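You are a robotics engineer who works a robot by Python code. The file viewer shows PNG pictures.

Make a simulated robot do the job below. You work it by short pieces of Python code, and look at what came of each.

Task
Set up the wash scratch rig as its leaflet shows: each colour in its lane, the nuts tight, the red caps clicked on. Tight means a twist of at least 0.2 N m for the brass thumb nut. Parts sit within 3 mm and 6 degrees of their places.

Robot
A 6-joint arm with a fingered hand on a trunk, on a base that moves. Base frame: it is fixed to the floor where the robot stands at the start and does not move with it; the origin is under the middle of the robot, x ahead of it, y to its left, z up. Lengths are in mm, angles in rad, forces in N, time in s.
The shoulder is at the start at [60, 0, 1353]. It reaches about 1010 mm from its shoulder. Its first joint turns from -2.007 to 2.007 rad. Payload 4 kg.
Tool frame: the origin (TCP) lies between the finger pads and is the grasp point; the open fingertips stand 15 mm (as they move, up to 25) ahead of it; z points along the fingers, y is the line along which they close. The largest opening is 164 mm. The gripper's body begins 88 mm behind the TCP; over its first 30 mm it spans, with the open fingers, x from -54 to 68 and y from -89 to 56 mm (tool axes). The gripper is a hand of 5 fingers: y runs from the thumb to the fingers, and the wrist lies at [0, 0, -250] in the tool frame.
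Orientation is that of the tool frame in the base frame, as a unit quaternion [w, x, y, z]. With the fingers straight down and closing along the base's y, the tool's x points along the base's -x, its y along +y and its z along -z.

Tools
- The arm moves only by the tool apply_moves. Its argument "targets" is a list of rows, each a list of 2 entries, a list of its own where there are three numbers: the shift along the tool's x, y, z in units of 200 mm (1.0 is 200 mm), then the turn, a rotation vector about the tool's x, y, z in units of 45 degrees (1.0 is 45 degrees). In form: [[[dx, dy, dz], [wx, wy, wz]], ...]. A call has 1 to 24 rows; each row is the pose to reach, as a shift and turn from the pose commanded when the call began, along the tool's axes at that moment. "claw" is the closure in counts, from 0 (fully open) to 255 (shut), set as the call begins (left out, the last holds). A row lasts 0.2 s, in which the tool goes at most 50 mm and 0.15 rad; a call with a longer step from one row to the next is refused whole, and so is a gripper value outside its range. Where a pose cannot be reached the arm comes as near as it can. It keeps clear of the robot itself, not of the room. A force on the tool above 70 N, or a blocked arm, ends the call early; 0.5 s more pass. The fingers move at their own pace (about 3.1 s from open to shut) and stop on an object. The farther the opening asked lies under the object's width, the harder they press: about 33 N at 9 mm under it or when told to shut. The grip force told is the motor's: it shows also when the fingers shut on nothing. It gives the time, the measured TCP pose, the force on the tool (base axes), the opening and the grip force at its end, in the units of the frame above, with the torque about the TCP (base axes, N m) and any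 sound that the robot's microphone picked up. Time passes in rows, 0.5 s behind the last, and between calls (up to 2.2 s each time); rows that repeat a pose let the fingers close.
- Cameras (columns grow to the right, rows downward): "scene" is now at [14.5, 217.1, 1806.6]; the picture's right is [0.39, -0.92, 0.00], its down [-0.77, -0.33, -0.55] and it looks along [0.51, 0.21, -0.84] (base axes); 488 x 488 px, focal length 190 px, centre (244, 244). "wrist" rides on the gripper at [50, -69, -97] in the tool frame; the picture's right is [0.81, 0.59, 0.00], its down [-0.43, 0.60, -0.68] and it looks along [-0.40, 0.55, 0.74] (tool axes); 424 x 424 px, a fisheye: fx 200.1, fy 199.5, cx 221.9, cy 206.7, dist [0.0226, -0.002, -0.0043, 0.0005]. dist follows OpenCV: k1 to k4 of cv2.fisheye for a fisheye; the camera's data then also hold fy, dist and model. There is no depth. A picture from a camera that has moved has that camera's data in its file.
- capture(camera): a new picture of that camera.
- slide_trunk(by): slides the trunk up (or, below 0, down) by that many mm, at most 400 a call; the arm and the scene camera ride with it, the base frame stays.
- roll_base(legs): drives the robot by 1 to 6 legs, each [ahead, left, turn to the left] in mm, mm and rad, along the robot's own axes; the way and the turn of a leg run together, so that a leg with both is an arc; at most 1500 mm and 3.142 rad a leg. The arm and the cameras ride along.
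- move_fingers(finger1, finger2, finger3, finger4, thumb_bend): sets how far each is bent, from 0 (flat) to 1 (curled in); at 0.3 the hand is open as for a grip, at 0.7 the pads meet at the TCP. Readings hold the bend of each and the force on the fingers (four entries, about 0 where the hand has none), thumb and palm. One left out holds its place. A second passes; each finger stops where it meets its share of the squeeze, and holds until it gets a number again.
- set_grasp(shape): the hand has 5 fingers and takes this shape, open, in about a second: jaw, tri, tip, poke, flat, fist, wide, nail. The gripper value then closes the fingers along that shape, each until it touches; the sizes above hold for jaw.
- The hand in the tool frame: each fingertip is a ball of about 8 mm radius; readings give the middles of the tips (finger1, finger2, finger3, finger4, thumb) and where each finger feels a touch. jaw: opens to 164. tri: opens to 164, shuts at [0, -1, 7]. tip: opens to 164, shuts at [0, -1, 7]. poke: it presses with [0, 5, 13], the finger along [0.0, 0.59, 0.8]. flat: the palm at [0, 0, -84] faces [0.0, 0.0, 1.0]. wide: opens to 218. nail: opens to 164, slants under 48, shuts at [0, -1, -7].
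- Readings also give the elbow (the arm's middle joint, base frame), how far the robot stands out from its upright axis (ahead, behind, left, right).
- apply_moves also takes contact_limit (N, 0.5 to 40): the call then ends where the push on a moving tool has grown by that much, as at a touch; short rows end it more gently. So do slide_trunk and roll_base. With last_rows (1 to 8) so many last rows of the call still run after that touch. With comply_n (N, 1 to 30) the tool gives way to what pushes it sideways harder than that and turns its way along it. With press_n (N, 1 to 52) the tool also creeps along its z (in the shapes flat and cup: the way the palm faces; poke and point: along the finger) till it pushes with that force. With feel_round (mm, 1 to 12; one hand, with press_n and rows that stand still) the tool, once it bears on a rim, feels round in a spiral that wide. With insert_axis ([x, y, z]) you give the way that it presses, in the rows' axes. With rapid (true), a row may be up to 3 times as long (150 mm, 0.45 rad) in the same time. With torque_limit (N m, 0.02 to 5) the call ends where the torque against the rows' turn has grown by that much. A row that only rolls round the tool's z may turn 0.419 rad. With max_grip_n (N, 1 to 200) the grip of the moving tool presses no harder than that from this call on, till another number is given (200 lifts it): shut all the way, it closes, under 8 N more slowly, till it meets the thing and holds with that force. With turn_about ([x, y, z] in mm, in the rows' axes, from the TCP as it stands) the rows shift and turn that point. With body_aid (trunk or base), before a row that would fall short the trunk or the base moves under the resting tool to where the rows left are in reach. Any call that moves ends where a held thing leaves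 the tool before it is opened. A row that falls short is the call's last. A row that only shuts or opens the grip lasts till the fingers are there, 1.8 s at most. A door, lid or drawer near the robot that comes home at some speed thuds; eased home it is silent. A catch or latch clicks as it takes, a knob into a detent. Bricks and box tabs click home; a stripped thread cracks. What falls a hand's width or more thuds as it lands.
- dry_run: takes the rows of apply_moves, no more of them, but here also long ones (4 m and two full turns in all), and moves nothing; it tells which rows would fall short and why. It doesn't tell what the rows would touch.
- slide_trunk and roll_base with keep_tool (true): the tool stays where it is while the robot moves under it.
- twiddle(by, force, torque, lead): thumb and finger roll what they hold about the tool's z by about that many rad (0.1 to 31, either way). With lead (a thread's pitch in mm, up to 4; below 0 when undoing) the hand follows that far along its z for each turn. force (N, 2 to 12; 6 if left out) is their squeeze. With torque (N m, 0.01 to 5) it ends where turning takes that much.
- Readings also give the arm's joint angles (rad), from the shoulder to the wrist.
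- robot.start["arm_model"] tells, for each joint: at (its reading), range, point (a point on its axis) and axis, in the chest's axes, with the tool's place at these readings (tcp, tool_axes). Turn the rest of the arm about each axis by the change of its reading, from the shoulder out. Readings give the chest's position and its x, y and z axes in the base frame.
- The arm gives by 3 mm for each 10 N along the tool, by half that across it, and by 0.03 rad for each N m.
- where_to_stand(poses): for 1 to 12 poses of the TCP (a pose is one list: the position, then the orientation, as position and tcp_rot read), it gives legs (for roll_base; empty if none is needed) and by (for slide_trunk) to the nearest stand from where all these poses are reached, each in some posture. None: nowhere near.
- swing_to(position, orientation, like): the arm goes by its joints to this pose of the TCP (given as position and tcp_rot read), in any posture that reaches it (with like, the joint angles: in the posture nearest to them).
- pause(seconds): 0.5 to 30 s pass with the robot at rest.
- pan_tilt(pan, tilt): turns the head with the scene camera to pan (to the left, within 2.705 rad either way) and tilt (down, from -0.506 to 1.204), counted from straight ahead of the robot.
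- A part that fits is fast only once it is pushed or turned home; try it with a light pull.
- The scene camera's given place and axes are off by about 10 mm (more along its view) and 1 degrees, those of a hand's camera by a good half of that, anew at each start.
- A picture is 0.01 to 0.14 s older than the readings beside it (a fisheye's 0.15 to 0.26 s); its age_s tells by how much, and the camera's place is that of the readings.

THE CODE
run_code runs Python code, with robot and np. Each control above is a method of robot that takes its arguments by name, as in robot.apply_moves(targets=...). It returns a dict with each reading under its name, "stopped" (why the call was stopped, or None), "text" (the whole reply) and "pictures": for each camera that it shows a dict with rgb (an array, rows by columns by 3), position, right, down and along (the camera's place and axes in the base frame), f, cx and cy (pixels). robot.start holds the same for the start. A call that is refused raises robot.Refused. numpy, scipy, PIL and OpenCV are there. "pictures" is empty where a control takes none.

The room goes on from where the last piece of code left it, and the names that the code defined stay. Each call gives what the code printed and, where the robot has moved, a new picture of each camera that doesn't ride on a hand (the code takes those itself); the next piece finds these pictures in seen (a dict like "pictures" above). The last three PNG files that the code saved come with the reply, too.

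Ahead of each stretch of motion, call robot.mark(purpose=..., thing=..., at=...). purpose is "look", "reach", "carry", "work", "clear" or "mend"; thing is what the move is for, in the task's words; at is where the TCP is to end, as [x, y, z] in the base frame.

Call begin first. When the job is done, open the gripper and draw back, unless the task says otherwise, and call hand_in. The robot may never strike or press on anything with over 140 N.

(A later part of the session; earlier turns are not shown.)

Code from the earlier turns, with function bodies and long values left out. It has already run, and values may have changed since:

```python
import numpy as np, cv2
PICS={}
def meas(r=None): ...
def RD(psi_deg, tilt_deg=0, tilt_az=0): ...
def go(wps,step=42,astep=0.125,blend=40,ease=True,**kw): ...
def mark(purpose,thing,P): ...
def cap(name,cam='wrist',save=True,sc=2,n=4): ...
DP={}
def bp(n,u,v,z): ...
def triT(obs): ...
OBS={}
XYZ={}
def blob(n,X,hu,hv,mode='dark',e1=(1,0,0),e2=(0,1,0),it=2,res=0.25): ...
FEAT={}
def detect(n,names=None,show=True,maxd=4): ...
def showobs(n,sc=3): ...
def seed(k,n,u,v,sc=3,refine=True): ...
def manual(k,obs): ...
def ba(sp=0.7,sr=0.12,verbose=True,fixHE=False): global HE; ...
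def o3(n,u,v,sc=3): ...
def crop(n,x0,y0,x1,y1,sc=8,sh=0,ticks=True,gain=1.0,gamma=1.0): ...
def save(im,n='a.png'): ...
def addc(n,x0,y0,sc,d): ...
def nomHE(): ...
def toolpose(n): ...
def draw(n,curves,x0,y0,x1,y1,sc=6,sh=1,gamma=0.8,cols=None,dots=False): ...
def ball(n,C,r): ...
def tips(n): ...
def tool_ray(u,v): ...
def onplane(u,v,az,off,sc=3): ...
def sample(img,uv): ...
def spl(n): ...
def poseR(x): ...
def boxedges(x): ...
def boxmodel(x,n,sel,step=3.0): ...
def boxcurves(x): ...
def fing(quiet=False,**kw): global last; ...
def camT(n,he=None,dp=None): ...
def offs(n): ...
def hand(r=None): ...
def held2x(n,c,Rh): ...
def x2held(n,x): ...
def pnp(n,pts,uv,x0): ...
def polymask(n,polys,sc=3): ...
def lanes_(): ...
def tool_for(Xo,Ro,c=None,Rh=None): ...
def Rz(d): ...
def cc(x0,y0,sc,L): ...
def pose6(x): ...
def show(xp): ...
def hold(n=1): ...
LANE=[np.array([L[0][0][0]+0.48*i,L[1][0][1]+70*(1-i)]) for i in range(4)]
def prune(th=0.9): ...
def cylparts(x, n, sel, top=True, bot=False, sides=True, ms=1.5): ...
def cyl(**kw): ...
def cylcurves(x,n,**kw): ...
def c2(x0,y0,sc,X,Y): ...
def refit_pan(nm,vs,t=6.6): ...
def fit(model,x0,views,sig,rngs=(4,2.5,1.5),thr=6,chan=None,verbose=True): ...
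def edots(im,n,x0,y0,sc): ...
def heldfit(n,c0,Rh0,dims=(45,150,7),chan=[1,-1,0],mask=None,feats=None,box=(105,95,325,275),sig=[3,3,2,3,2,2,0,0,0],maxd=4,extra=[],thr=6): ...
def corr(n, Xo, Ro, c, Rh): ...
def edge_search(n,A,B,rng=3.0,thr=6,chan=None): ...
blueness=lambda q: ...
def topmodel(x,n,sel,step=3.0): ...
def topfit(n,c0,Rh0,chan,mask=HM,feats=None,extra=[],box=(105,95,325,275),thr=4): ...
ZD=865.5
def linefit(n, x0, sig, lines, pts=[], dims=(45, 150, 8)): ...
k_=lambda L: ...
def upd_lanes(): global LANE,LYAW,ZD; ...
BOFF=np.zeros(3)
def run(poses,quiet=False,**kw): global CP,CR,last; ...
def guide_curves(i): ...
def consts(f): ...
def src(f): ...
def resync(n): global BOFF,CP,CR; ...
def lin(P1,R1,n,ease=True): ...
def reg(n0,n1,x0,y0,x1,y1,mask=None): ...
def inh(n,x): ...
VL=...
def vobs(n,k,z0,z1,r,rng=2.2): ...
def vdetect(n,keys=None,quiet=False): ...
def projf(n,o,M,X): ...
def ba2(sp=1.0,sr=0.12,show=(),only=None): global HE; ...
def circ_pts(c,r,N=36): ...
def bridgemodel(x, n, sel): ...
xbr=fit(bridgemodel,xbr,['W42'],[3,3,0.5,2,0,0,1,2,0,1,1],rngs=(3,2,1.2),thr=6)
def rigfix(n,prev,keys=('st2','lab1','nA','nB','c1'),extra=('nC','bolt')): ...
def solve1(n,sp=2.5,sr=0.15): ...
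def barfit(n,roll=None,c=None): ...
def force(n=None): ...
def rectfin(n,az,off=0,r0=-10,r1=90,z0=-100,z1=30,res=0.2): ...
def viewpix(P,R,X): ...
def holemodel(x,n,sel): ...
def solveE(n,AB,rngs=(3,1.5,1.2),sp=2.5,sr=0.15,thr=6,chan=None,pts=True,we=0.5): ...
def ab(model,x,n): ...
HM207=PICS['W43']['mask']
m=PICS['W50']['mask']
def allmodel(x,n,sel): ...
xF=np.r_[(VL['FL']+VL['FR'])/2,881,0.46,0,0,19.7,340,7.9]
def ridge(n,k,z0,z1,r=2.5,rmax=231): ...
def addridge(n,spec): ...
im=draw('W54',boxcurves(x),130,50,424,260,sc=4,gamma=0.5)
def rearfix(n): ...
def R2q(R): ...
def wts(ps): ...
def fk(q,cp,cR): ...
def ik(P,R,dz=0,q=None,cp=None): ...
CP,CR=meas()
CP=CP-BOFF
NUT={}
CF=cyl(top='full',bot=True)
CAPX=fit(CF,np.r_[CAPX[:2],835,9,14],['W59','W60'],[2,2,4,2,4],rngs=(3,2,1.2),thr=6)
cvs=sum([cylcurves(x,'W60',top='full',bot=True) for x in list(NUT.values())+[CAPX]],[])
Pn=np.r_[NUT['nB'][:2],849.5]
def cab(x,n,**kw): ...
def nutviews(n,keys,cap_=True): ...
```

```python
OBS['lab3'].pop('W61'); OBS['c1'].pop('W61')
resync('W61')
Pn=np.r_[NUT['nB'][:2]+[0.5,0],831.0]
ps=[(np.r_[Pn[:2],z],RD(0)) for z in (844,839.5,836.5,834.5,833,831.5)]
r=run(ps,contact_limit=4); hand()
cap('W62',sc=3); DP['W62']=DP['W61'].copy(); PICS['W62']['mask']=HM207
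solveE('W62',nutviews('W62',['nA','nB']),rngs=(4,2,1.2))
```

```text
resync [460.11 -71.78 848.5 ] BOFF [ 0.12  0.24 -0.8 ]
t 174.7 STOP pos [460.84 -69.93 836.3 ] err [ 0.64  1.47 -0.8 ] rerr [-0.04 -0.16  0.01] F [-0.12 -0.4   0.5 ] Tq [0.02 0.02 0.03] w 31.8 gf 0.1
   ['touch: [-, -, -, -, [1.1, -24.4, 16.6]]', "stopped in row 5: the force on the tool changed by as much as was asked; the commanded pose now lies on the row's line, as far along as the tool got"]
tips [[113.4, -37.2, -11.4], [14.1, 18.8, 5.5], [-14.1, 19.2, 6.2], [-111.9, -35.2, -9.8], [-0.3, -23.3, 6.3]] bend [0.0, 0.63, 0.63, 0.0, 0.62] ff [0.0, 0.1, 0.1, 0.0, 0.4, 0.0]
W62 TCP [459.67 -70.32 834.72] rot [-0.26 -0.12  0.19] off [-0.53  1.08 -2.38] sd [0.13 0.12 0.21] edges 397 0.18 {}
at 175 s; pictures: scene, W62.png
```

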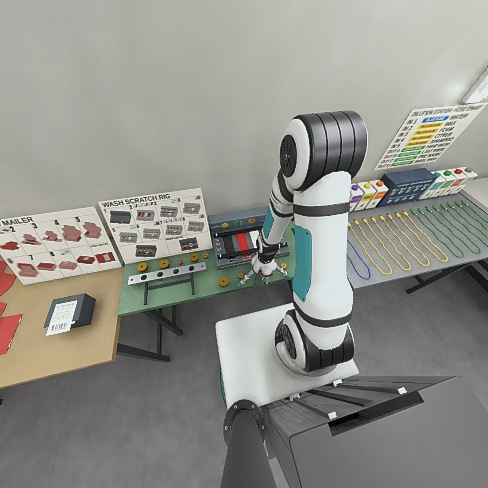

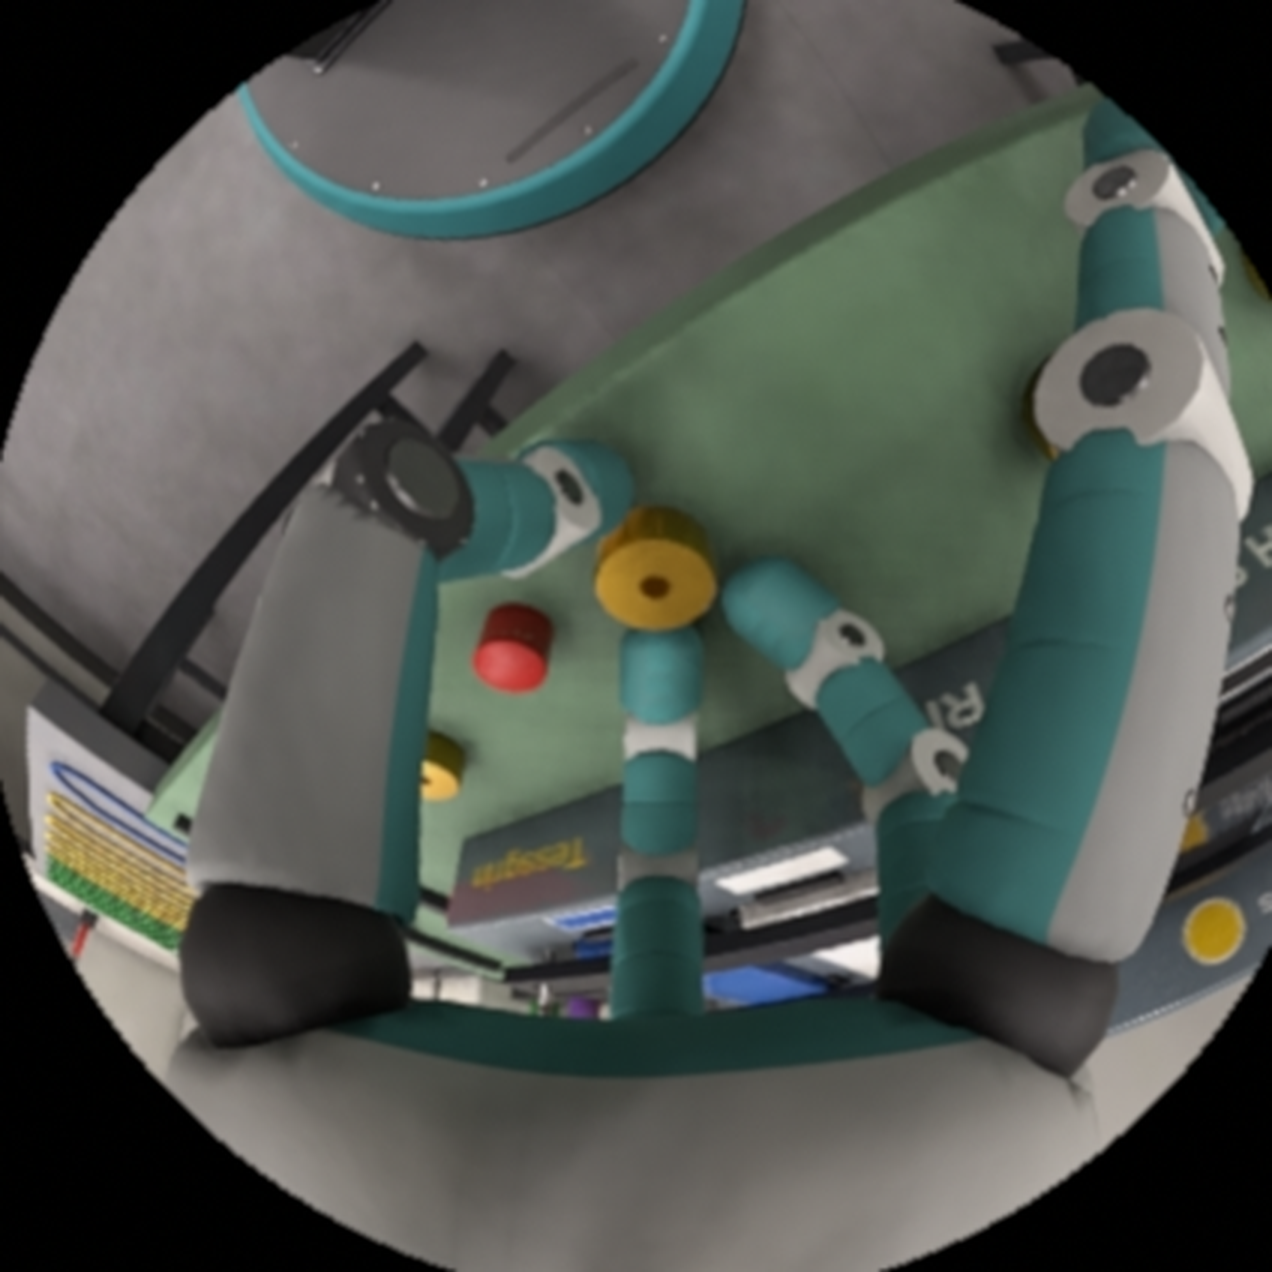

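```python
resync('W62')
r=run([(CP+[0,-0.5,0],CR.copy())]*3,claw=255,max_grip_n=10); hand()
for k in ['nB']: FEAT.pop(k,None)
Ph=np.r_[VL['FL'],923.0]
mark('carry','brass thumb nut',np.r_[VL['FL'],910])
r=go([(CP+[0,0,30],None),((490,-25,925),RD(0)),(Ph+[-10,-15,8],RD(0)),(Ph,RD(0))],step=36,blend=30); hand()
cap('W63',sc=3); DP['W63']=np.zeros(6); print(detect('W63',maxd=6))
```

```text
resync [459.67 -70.32 834.72] BOFF [1.17 0.39 1.58]
t 175.8  pos [459.89 -71.34 835.6 ] err [ 0.22 -0.52  0.88] rerr [ 0.22 -0.04 -0.33] F [-0.51 -0.28 -0.7 ] Tq [-0.   -0.02  0.03] w 24.1 gf 10.5
   ['mean force: [-0.28, 0.15, 0.97]', 'touch: [-, [7.1, 10.6, 6.6], [-6.7, 12.2, 6.2], -, [-0.2, -12.9, 6.1]]']
tips [[106.8, -35.0, -6.0], [10.9, 15.6, 6.2], [-11.1, 16.5, 5.7], [-103.5, -33.2, -1.9], [0.4, -19.0, 5.5]] bend [0.11, 0.65, 0.65, 0.14, 0.64] ff [0.0, 4.9, 4.9, 0.1, 7.9, 0.1]
t 178.4  pos [568.69 103.41 924.5 ] err [1.67 1.24 1.5 ] rerr [ 0.3   0.17 -0.14] F [0.46 0.19 0.5 ] Tq [-0.02 -0.01 -0.01] w 24.1 gf 10.0
   ['touch: [-, [7.6, 12.1, 6.2], [-7.1, 12.0, 5.9], -, [0.0, -12.5, 5.4]]']
tips [[88.4, -29.3, 4.9], [10.9, 15.6, 6.2], [-11.1, 16.5, 5.7], [-95.1, -31.1, 3.4], [0.4, -19.0, 5.5]] bend [0.27, 0.65, 0.65, 0.2, 0.64] ff [0.1, 5.4, 5.9, 0.0, 8.1, 0.1]
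['g000', 'st0', 'st2', 'st3', 'lab3', 'nA', 'nD', 'c1', 'c2', 'bh0', 'w4']
at 178 s; pictures: scene, W63.png
```

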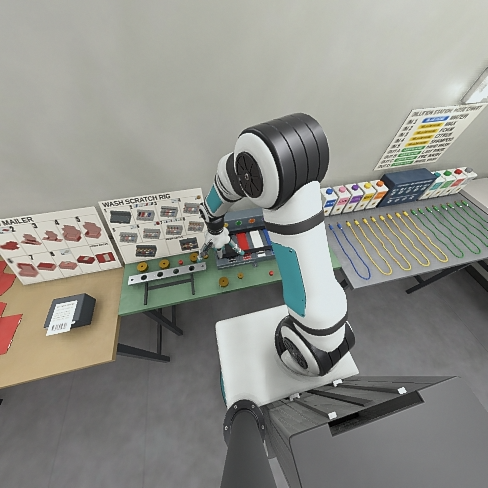

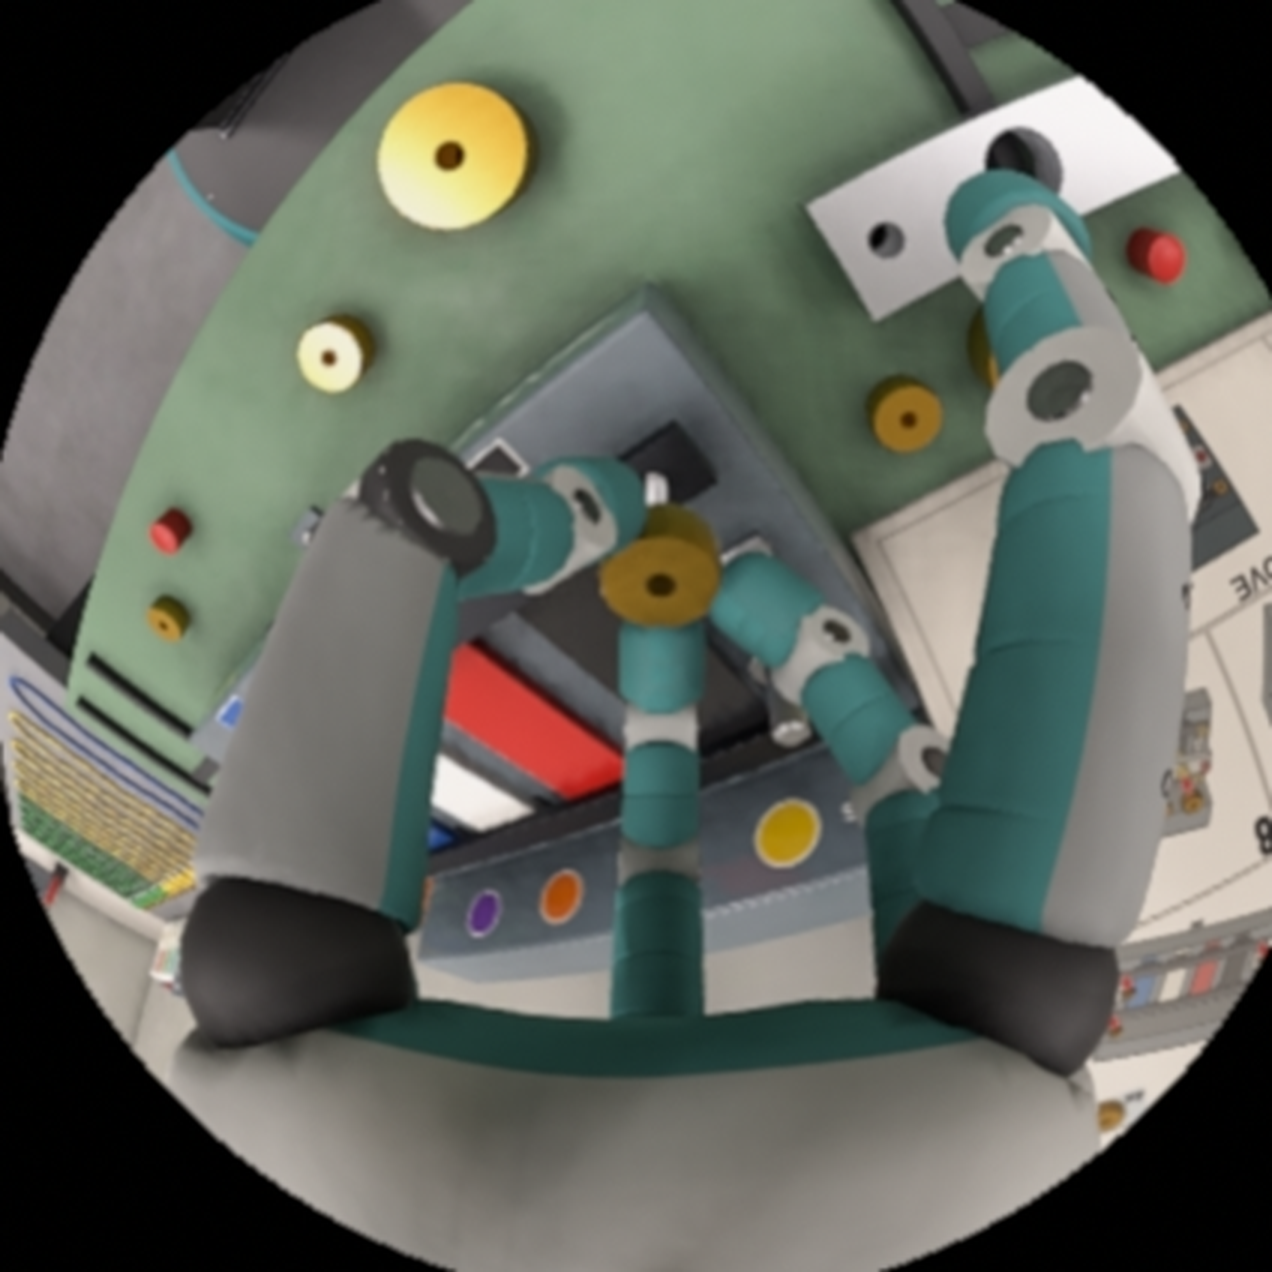

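```python
for k in ['g000','lab3','c2','c1']: OBS[k].pop('W63',None)
seed('nC','W63',329,358,refine=False); seed('w4','W63',450,156,refine=False)
HMN=polymask('W63',[[(180,880),(330,500),(410,430),(560,450),(640,465),(650,520),(600,565),(540,600),(465,605),(440,930),(400,1050),(180,1050)],[(935,160),(1100,160),(1130,310),(1210,490),(1190,720),(1140,950),(890,930),(975,480),(970,330)],[(612,632),(705,622),(712,580),(770,545),(875,630),(960,750),(950,930),(850,930),(830,790),(770,700),(712,650),(712,1000),(612,1000)]])
PICS['W63']['mask']=HMN
solve1('W63',sp=3)
solveE('W63',[ab(bridgemodel,xbr,'W63'),cab(NUT['nC'],'W63',top='full',bot=True),cab(NUT['nA'],'W63',top='full',bot=True)],rngs=(2,1.2))
def nutfit(n,c0=(0,0,3.7),tilt=2,show=True,x0=None):
    P,R=toolpose(n)
    if x0 is None: x0=np.r_[P+R@np.array(c0),12.7,12,0,0]
    x=fit(CF,x0,[n],[2,2,2,0.05,0.1,tilt,tilt],rngs=(3,2,1.2),thr=6)
    hx=fit(holemodel,np.r_[x[:3],2.9],[n],[1,1,0,0.1],rngs=(1.5,1.),thr=4,verbose=False)
    ax=np.array([np.tan(np.radians(x[5])),np.tan(np.radians(x[6])),1]);ax/=np.linalg.norm(ax)
    print('  nut top in hand',R.T@(x[:3]-P),'hole',hx[:3],'bottom',x[:3]-12*ax)
    if show: save(draw(n,cylcurves(x,n,top='full',bot=True)+[np.array([[*VL[k],881],[*VL[k],895.4]]) for k in VL],180,140,270,225,sc=12,gamma=0.6,dots=True),'a.png')
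    return x
xn=nutfit('W63'); xn=nutfit('W63',tilt=0)
print(ridge('W63','FL',883,887), XYZ['w4'], OBS['w4'])
```

```text
W63 TCP [569.12 104.23 926.12] rot [ 0.27  0.37 -0.21] off [2.1  2.06 3.12] sd [0.25 0.24 0.33] res {'st0': 0.3, 'st2': 0.1, 'st3': 0.3, 'nA': 0.2, 'nD': 0.8, 'bh0': 1.3, 'nC': 0.4} []
W63 TCP [568.38 104.26 925.49] rot [ 0.19  0.14 -0.05] off [1.36 2.08 2.49] sd [0.12 0.09 0.13] edges 424 0.17 {'st0': 0.3, 'st2': 0.1, 'st3': 0.2, 'nA': 0.3, 'nD': 0.3, 'bh0': 2.3, 'nC': 0.4}
x [568.39 104.3  921.75  12.7   12.01   1.97   0.06] sd [0.33 0.25 0.52 0.05 0.1  0.63 0.54] [('W63', 145, 0.19)]
  nut top in hand [0.03 0.02 3.74] hole [568.59 104.4  921.75] bottom [567.98 104.29 909.76]
x [568.61 104.11 921.35  12.69  12.04   0.     0.  ] sd [0.33 0.24 0.5  0.05 0.09 0.   0.  ] [('W63', 140, 0.2)]
  nut top in hand [-0.16  0.24  4.13] hole [568.85 104.21 921.35] bottom [568.61 104.11 909.35]
Traceback (most recent call last):
  File "code135", line 17, in <module>
    print(ridge('W63','FL',883,887), XYZ['w4'], OBS['w4'])
                                     ~~~^^^^^^
KeyError: 'w4'
at 178 s; pictures: a.png
```

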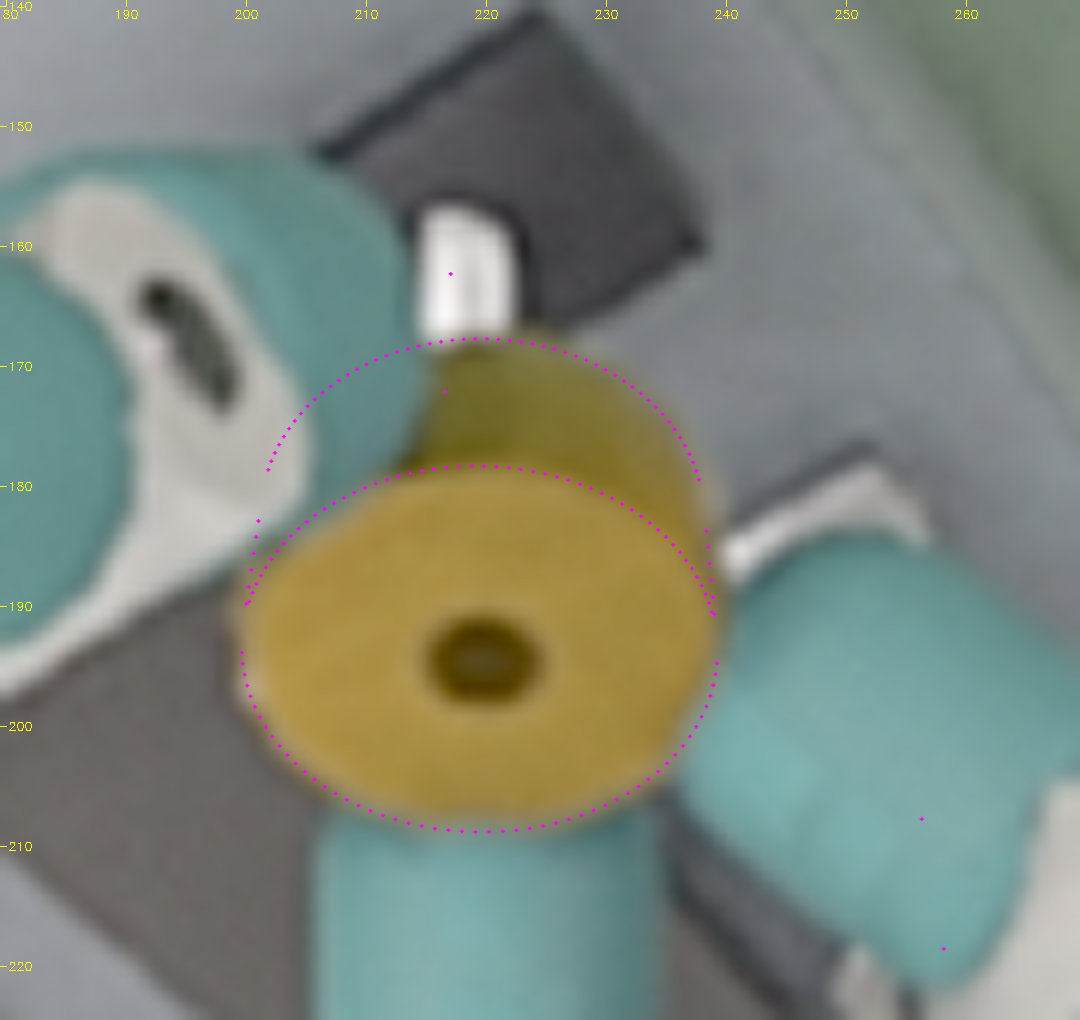

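```python
m=PICS['W63']['mask']; PICS['W63']['mask']=m|polymask('W63',[[(590,560),(640,500),(700,495),(730,560),(720,620),(610,630)]])
for sg in ([3,3,0,0,0,0,0,0,0],[3,3,3,0,0,0,0,0,0]):
    x=fit(allmodel,xF,['W63'],sg,rngs=(4,2,1.2),thr=4)
PICS['W63']['mask']=m
print(xF)
im=draw('W63',boxcurves(xF)+[np.array([[*VL[k],870],[*VL[k],925.4]]) for k in ['PL']]+cylcurves(np.r_[VL['FL'],895.4,2.5,14.4],'W63',top='full',bot=True)+sum([guide_curves(i) for i in range(4)],[]),140,80,300,270,sc=7,gamma=0.5); edots(im,'W63',140,80,7); save(im,'a.png')
print(ZD, LANE)
```

```text
Traceback (most recent call last):
  File "code136", line 1, in <module>
    m=PICS['W63']['mask']; PICS['W63']['mask']=m|polymask('W63',[[(590,560),(640,500),(700,495),(730,560),(720,620),(610,630)]])
                                               ~^~~~~~~~~~~~~~~~~~~~~~~~~~~~~~~~~~~~~~~~~~~~~~~~~~~~~~~~~~~~~~~~~~~~~~~~~~~~~~~~
TypeError: unsupported operand type(s) for |: 'NoneType' and 'NoneType'
at 178 s; pictures: none, as the robot has not moved
```

```python
def pm(polys,sc=3):
    m=np.zeros((424*sc,424*sc),np.uint8)
    for p in polys: cv2.fillPoly(m,[np.array(p,np.int32)],1)
    return m[sc//2::sc,sc//2::sc]>0
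PALM=[(150,1060),(180,880),(410,900),(415,990),(880,990),(900,890),(1130,940),(1130,1272),(150,1272)]
HMN=pm([[(180,880),(330,500),(410,430),(560,450),(640,465),(650,520),(600,565),(540,600),(465,605),(440,930),(400,1050),(180,1050)],[(935,160),(1100,160),(1130,310),(1210,490),(1190,720),(1140,950),(890,930),(975,480),(970,330)],[(612,632),(705,622),(712,580),(770,545),(875,630),(960,750),(950,930),(850,930),(830,790),(770,700),(712,650),(712,1000),(612,1000)],PALM])
HM207=pm([[(180,880),(320,480),(400,410),(560,430),(640,440),(645,520),(580,570),(455,600),(430,930),(400,1050),(180,1050)],[(1055,90),(1200,130),(1260,330),(1272,500),(1230,600),(1170,930),(880,930),(1030,480),(1025,380)],[(610,610),(700,600),(715,560),(790,545),(890,640),(990,720),(950,930),(868,930),(855,790),(780,700),(706,690),(706,1000),(610,1000)],PALM])
NM=pm([[(592,560),(636,496),(700,492),(730,560),(724,620),(660,640),(600,620)]])
PICS['W63']['mask']=HMN|NM
OBS['bh0'].pop('W63',None)
solveE('W63',[ab(bridgemodel,xbr,'W63'),cab(NUT['nC'],'W63',top='full',bot=True),cab(NUT['nA'],'W63',top='full',bot=True)],rngs=(2,1.2))
for sg in ([3,3,0,0,0,0,0,0,0],[3,3,3,0,0,0,0,0,0]):
    x=fit(allmodel,xF,['W63'],sg,rngs=(4,2,1.2),thr=4)
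print(xF)
im=draw('W63',boxcurves(xF)+[np.array([[*VL[k],870],[*VL[k],925.4]]) for k in ['PL']]+cylcurves(np.r_[VL['FL'],895.4,2.5,14.4],'W63',top='full',bot=True)+sum([guide_curves(i) for i in range(4)],[]),140,80,300,270,sc=7,gamma=0.5); edots(im,'W63',140,80,7); save(im,'a.png')
print(ZD, LANE)
```

```text
W63 TCP [568.25 104.23 925.44] rot [ 0.18  0.11 -0.03] off [1.23 2.06 2.44] sd [0.13 0.09 0.14] edges 405 0.16 {'st0': 0.3, 'st2': 0.1, 'st3': 0.2, 'nA': 0.3, 'nD': 0.3, 'nC': 0.4}
x [567.27 -53.02 881.     0.46   0.     0.    19.7  340.     7.9 ] sd [0.15 0.23 0.   0.   0.   0.   0.   0.   0.  ] [('W63', 31, 0.19)]
x [567.79 -53.27 879.88   0.46   0.     0.    19.7  340.     7.9 ] sd [0.77 0.49 1.68 0.   0.   0.   0.   0.   0.  ] [('W63', 30, 0.23)]
[568.27 -52.95 881.     0.46   0.     0.    19.7  340.     7.9 ]
864.5179095097964 [array([630.63,  52.81]), array([631.11, -17.18]), array([631.59, -87.18]), array([ 632.06, -157.18])]
at 178 s; pictures: a.png
```

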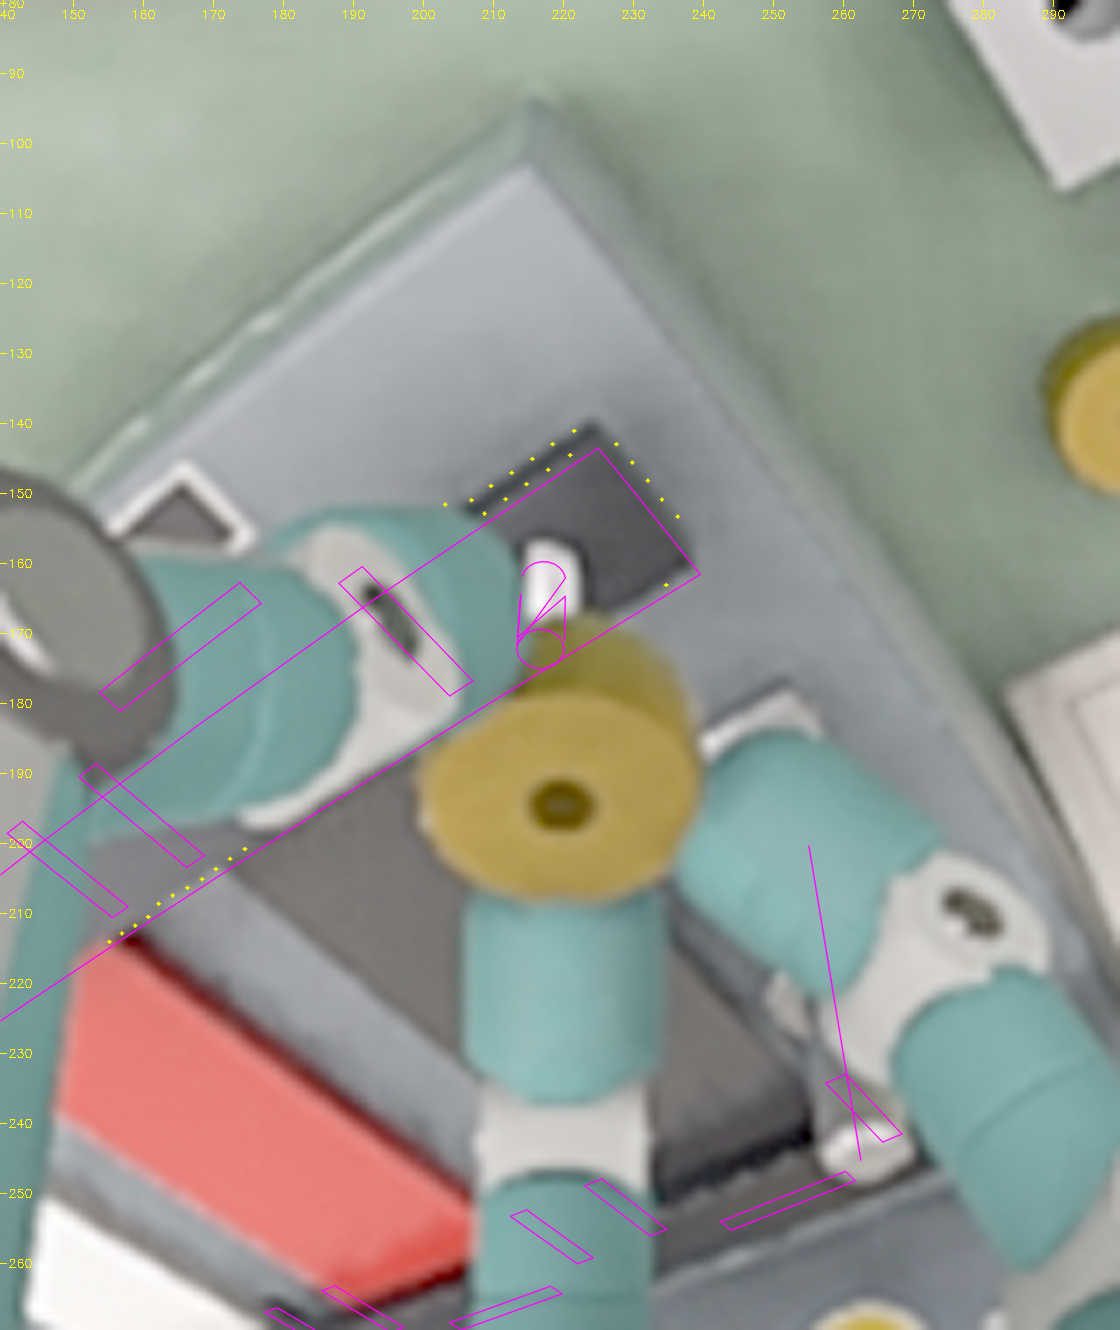

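```python
PICS['W63']['mask']=HMN
xn=nutfit('W63',show=False)
resync('W63')
P1=CP+[-0.5,-1.0,0]; Rn=RD(0)
ps=[(P1+[0,0,-z],Rn) for z in (4,8,11,13,14.5,16,17.5,19,20.5,22)]
r=run(ps,contact_limit=4); hand()
cap('W64',sc=3); DP['W64']=DP['W63'].copy(); PICS['W64']['mask']=HMN|NM
def flfix(n):
    print(detect(n,names=['st0','st2','st3','nA','nD'],maxd=4),end=' ')
    solveE(n,[ab(bridgemodel,xbr,n),cab(NUT['nC'],n,top='full',bot=True),cab(NUT['nA'],n,top='full',bot=True)],rngs=(4,2,1.2))
flfix('W64'); PICS['W64']['mask']=HMN; xn=nutfit('W64')
```

```text
x [568.12 104.44 922.03  12.7   12.01   1.61  -0.13] sd [0.35 0.26 0.55 0.05 0.1  0.7  0.58] [('W63', 111, 0.18)]
  nut top in hand [ 0.2  -0.13  3.41] hole [568.23 104.53 922.03] bottom [567.78 104.47 910.03]
resync [568.25 104.23 925.44] BOFF [ 0.44 -0.82 -0.94]
t 180.2 STOP pos [567.67 101.11 910.8 ] err [-0.08 -2.12 -0.94] rerr [0.36 0.07 0.01] F [0.61 1.03 1.7 ] Tq [ 0.03 -0.01 -0.04] w 23.8 gf 10.0
   ['touch: [-, [8.2, 12.1, 5.5], [-6.8, 12.1, 5.7], -, [0.6, -13.0, 5.4]]', "stopped in row 7: the force on the tool changed by as much as was asked; the commanded pose now lies on the row's line, as far along as the tool got"]
tips [[88.4, -29.3, 4.9], [10.9, 15.6, 6.2], [-11.1, 16.5, 5.7], [-95.1, -31.1, 3.4], [0.4, -19.0, 5.5]] bend [0.27, 0.65, 0.65, 0.2, 0.64] ff [0.0, 6.6, 5.9, 0.0, 8.3, 0.0]
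['st0', 'st2', 'st3', 'nA', 'nD'] W64 TCP [567.67 101.06 912.45] rot [ 0.34  0.01 -0.04] off [-0.08 -2.17  0.71] sd [0.11 0.09 0.13] edges 400 0.17 {'st0': 0.4, 'st2': 0.2, 'st3': 0.2, 'nA': 0.3, 'nD': 0.3}
x [566.83 101.99 910.47  12.7   12.03   1.88  -3.85] sd [0.37 0.28 0.57 0.05 0.1  0.65 0.58] [('W64', 117, 0.2)]
  nut top in hand [ 0.91 -0.83  1.99] hole [566.87 102.1  910.47] bottom [566.44 102.79 898.5 ]
at 180 s; pictures: scene, W64.png, a.png
```

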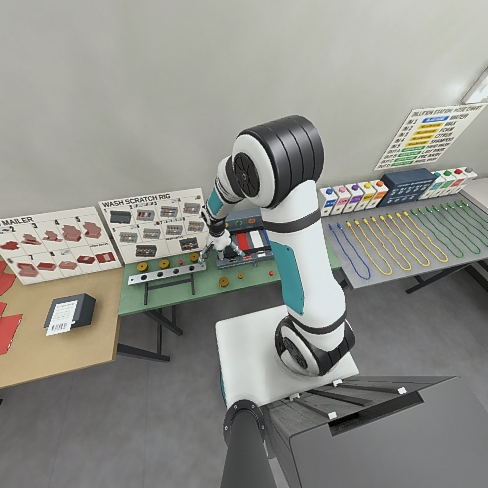

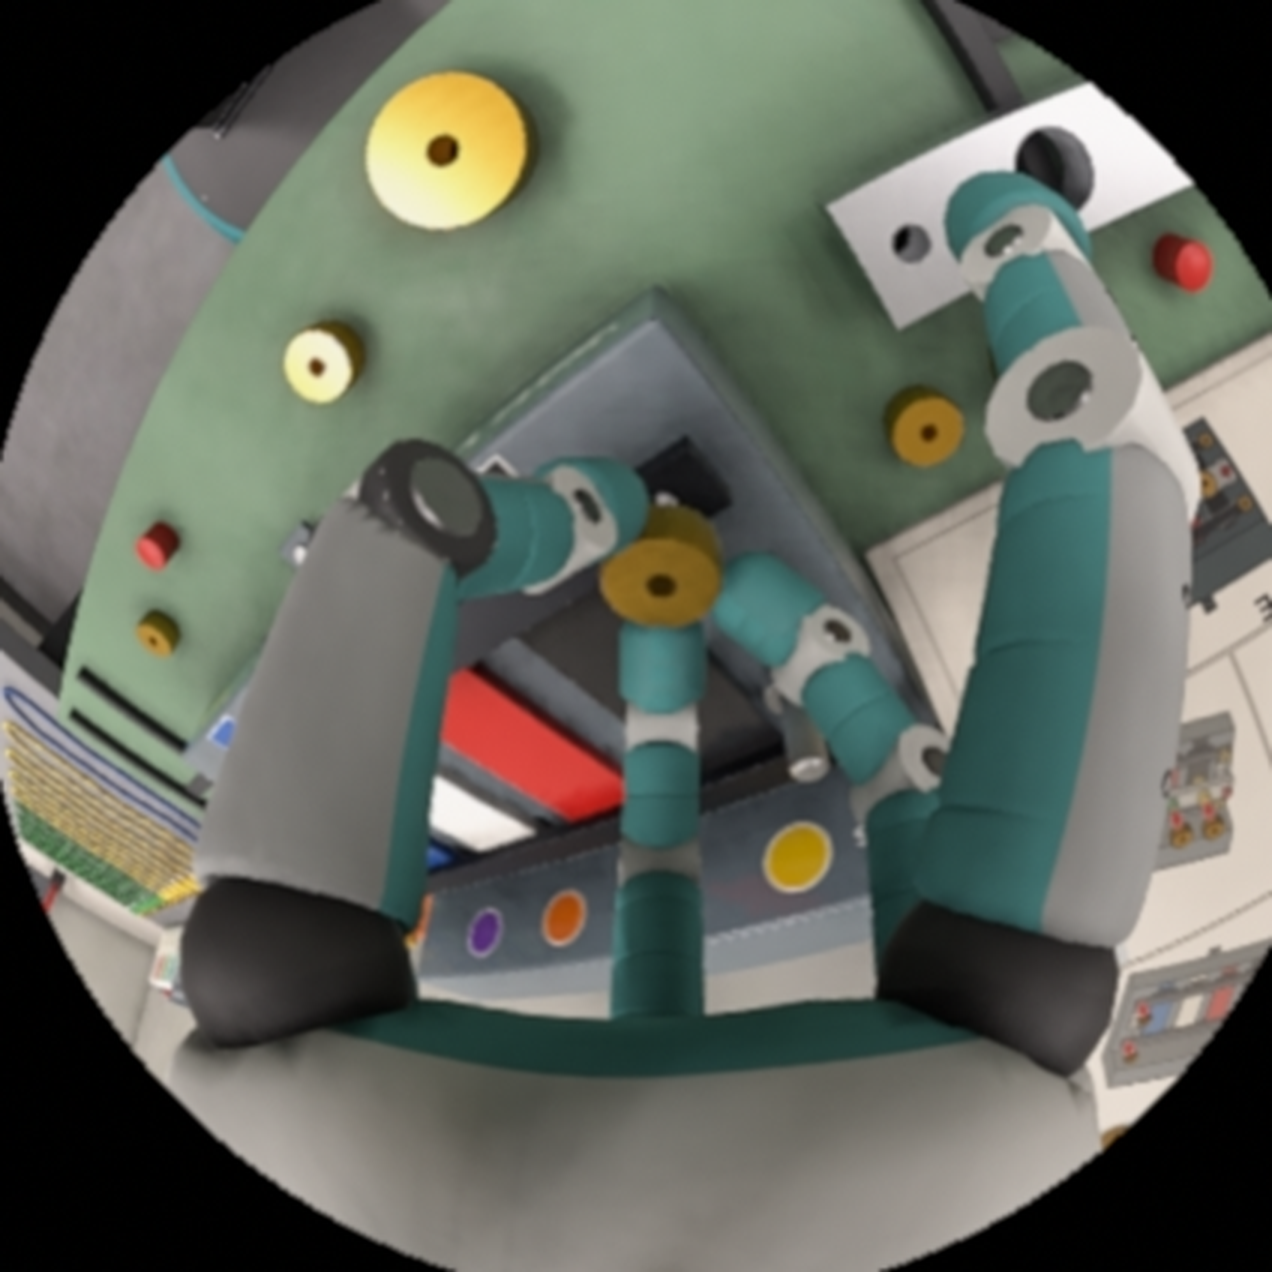

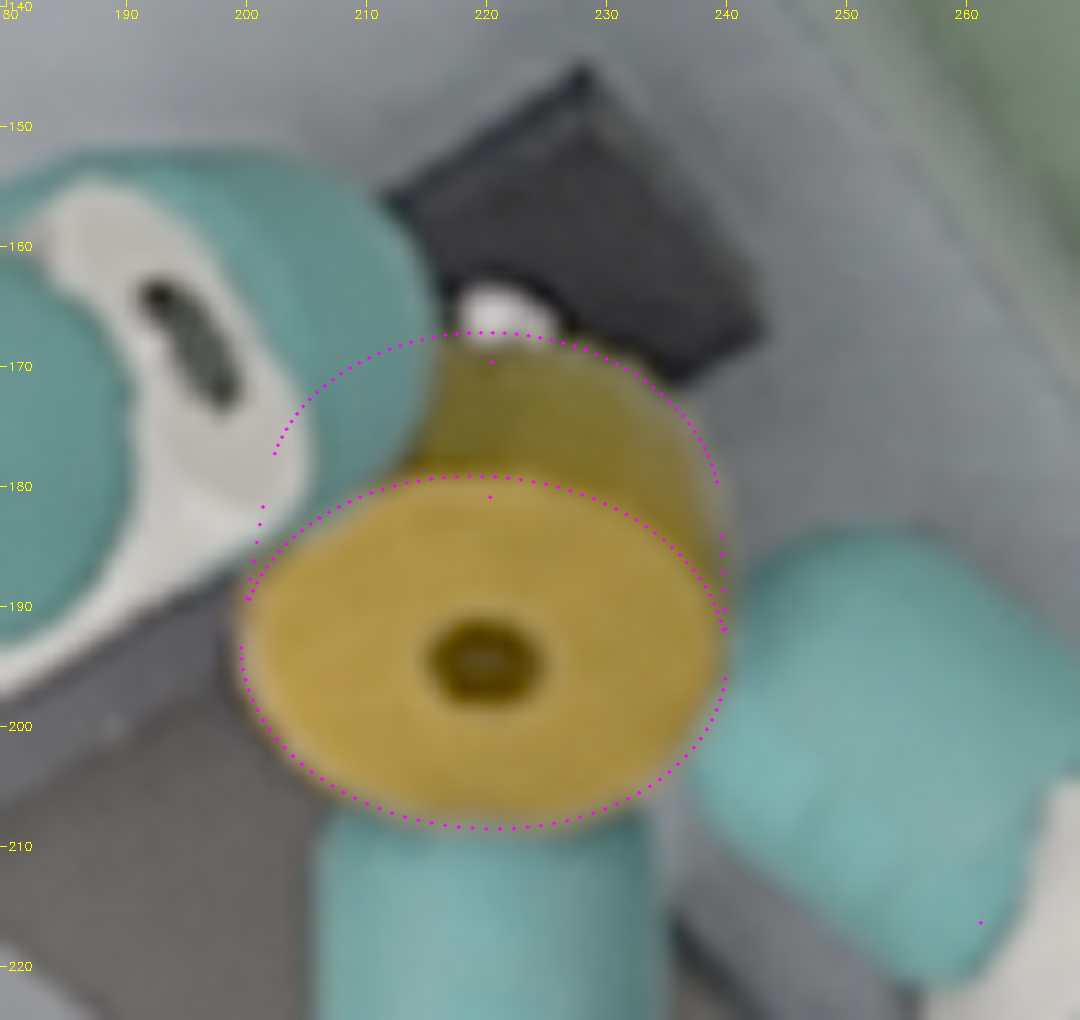

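```python
resync('W64')
r=run([(CP+[0,1.2,0],CR.copy())]*1+[(CP+[0,1.6,0],CR.copy())]*1,press_n=2)
cap('W65',sc=3,save=False); DP['W65']=DP['W64'].copy(); PICS['W65']['mask']=HMN|NM
flfix('W65'); PICS['W65']['mask']=HMN; xn=nutfit('W65'); hand()
```

```text
resync [567.67 101.06 912.45] BOFF [ 0.    0.04 -1.65]
t 180.8  pos [567.51 101.43 911.  ] err [-0.15 -1.23 -1.66] rerr [0.02 0.06 0.06] F [0.96 0.25 1.7 ] Tq [-0.01  0.01  0.  ] w 23.8 gf 10.1
   ['touch: [-, [7.0, 12.2, 6.8], [-6.7, 12.6, 6.1], -, [0.1, -12.5, 5.8]]']
['st0', 'st2', 'st3', 'nA', 'nD'] W65 TCP [567.55 101.09 912.53] rot [-0.01  0.01  0.  ] off [-0.11 -1.57 -0.13] sd [0.11 0.09 0.13] edges 400 0.18 {'st0': 0.4, 'st2': 0.1, 'st3': 0.3, 'nA': 0.3, 'nD': 0.2}
x [566.7  102.   910.61  12.7   12.04   1.74  -4.25] sd [0.34 0.25 0.52 0.05 0.1  0.67 0.53] [('W65', 118, 0.19)]
  nut top in hand [ 0.9  -0.85  1.93] hole [566.74 102.08 910.61] bottom [566.34 102.89 898.64]
tips [[88.4, -29.3, 4.9], [10.9, 15.6, 6.2], [-11.1, 16.5, 5.7], [-95.1, -31.1, 3.4], [0.4, -19.0, 5.5]] bend [0.27, 0.65, 0.65, 0.2, 0.64] ff [0.1, 6.4, 6.3, 0.0, 7.9, 0.0]
at 181 s; pictures: scene, a.png
```

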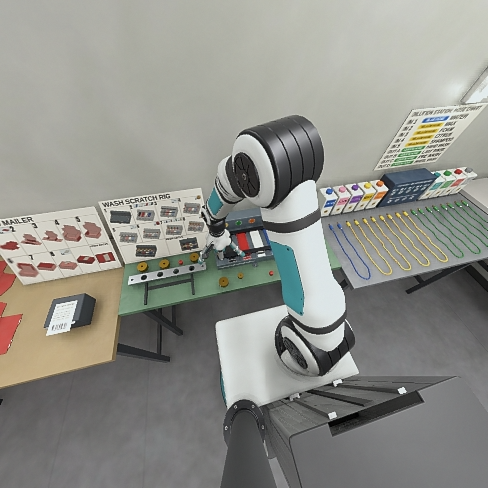

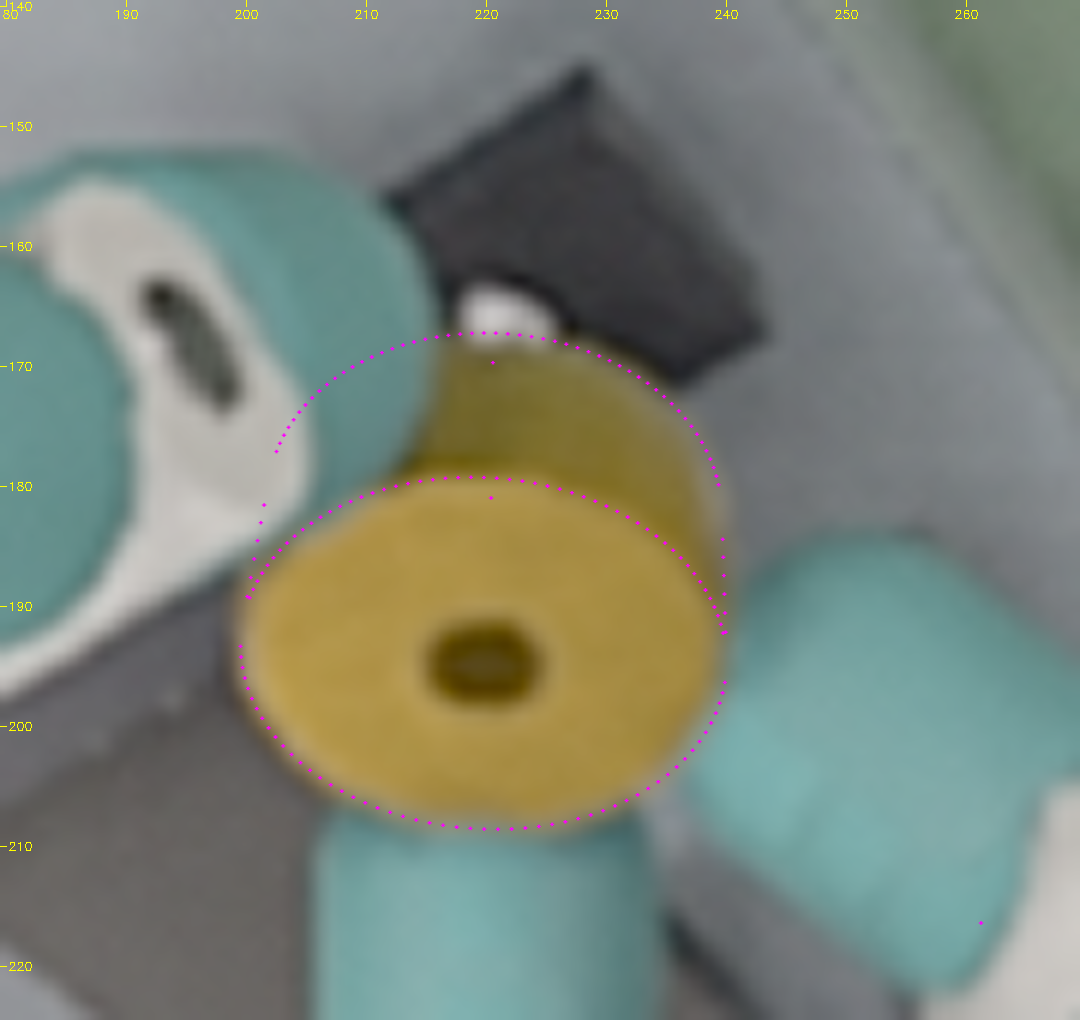

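```python
resync('W65')
r=run(hold(2),press_n=3,feel_round=3)
cap('W66',sc=3,save=False); DP['W66']=DP['W65'].copy(); PICS['W66']['mask']=HMN|NM
flfix('W66'); PICS['W66']['mask']=HMN; xn=nutfit('W66'); hand()
```

```text
resync [567.55 101.09 912.53] BOFF [-0.04  0.34 -1.53]
t 200.4  pos [567.2 101.5 900.2] err [-0.04  0.34 -1.53] rerr [-0.13  0.1  -0.46] F [ 2.14 -2.66  0.6 ] Tq [-0.03 -0.03  0.02] w 22.8 gf 9.8
   ['mean force: [0.34, 0.41, 1.48]', 'touch: [-, [7.6, 11.9, 5.0], [-7.8, 12.2, 6.6], -, [0.7, -13.0, 5.4]]', 'the tool went since the first touch: [-0.6, 0.2, 0.2]']
['st0', 'st2', 'st3', 'nA', 'nD'] W66 TCP [566.7  102.49 900.58] rot [-0.19 -0.09 -0.45] off [-0.55  1.33 -1.15] sd [0.1  0.08 0.11] edges 399 0.16 {'st0': 0.4, 'st2': 0.2, 'st3': 0.2, 'nA': 0.3, 'nD': 0.3}
x [566.56 103.91 898.85  12.7   12.04   1.29  -1.87] sd [0.33 0.25 0.52 0.05 0.1  0.74 0.56] [('W66', 107, 0.16)]
  nut top in hand [ 1.42 -0.16  1.73] hole [566.54 104.57 898.85] bottom [566.29 104.31 886.86]
tips [[88.4, -29.3, 4.9], [9.4, 17.0, 5.3], [-11.4, 16.4, 6.7], [-95.1, -31.1, 3.4], [-0.2, -18.0, 5.6]] bend [0.27, 0.65, 0.64, 0.2, 0.64] ff [0.1, 7.3, 5.6, 0.0, 7.6, 0.1]
at 200 s; pictures: scene, a.png
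```

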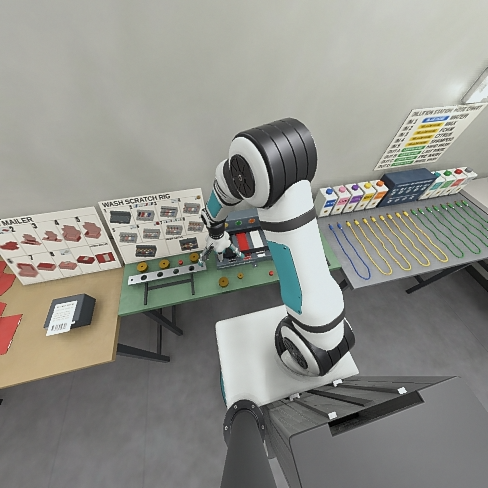

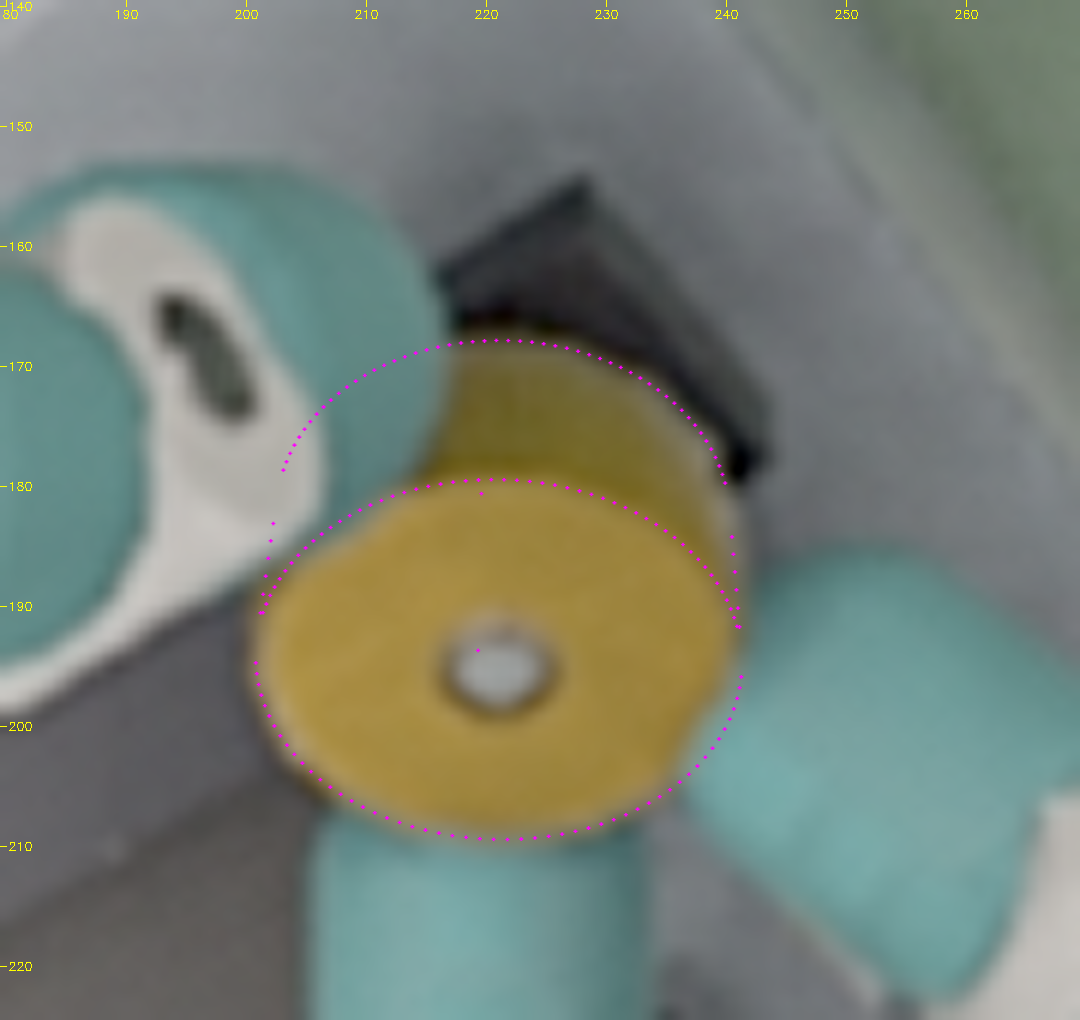

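```python
mark('work','brass thumb nut',np.r_[VL['FL'],896.5])
last=robot.twiddle(by=9.4,lead=1.0,torque=0.26); print(last['text'])
CP,CR=meas(); CP=CP-BOFF
cap('W67',sc=3); DP['W67']=DP['W66'].copy(); PICS['W67']['mask']=HMN|NM
flfix('W67'); PICS['W67']['mask']=HMN; xn=nutfit('W67',tilt=0)
```

```text
time: 240.3
position: [435.6, 377.8, 899.1]
tcp_rot: [-0.001, 0.492, 0.87, -0.002]
ft_force: [-0.2, 0.4, -0.9]
mean force: [-0.16, -0.79, 0.23]
wrist_torque: [-0.04, -0.02, -0.02]
gripper_width: 33.4
finger_force: 0.0
shape: tip
bend: [0.0, 0.62, 0.62, 0.0, 0.62]
finger forces: [0.1, 0.0, 0.0, 0.0, 0.1, 0.1]
fingertips: [[112.0, -34.9, -10.9], [14.2, 19.9, 6.7], [-13.8, 20.3, 6.1], [-112.1, -35.1, -9.8], [0.6, -25.0, 7.3]]
joint angles: [-0.356, 0.532, 0.0, 2.051, 0.002, 0.56, 0.372]
elbow: [284.3, 177.1, 1469.8]
trunk travel left (down, up): [-716.0, 274.0]
robot x, y, heading: [104.2, -20.6, 0.558]
stands out: [552.0, 334.0, 316.0, 308.0]
chest position: [103.3, -18.2, 1187.2]
chest axes: [[0.8488, 0.5287, -0.0014], [-0.5287, 0.8488, -0.0015], [0.0004, 0.002, 1.0]]
head pan, tilt: [-0.25, 0.949]
fingers rolled: 9.407
strokes: 5
['st0', 'st2', 'st3', 'nA', 'nD'] W67 TCP [567.64 102.88 898.72] rot [-0.19 -0.16 -0.14] off [ 0.25  0.3  -1.91] sd [0.11 0.08 0.13] edges 384 0.15 {'st0': 0.4, 'st2': 0.2, 'st3': 0.2, 'nA': 0.3, 'nD': 0.2}
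x [566.82 103.98 897.19  12.69  12.09   0.     0.  ] sd [0.34 0.28 0.58 0.05 0.1  0.   0.  ] [('W67', 118, 0.31)]
  nut top in hand [ 1.11 -0.81  1.52] hole [565.97 104.12 897.19] bottom [566.82 103.98 885.19]
at 240 s; pictures: scene, W67.png, a.png
```

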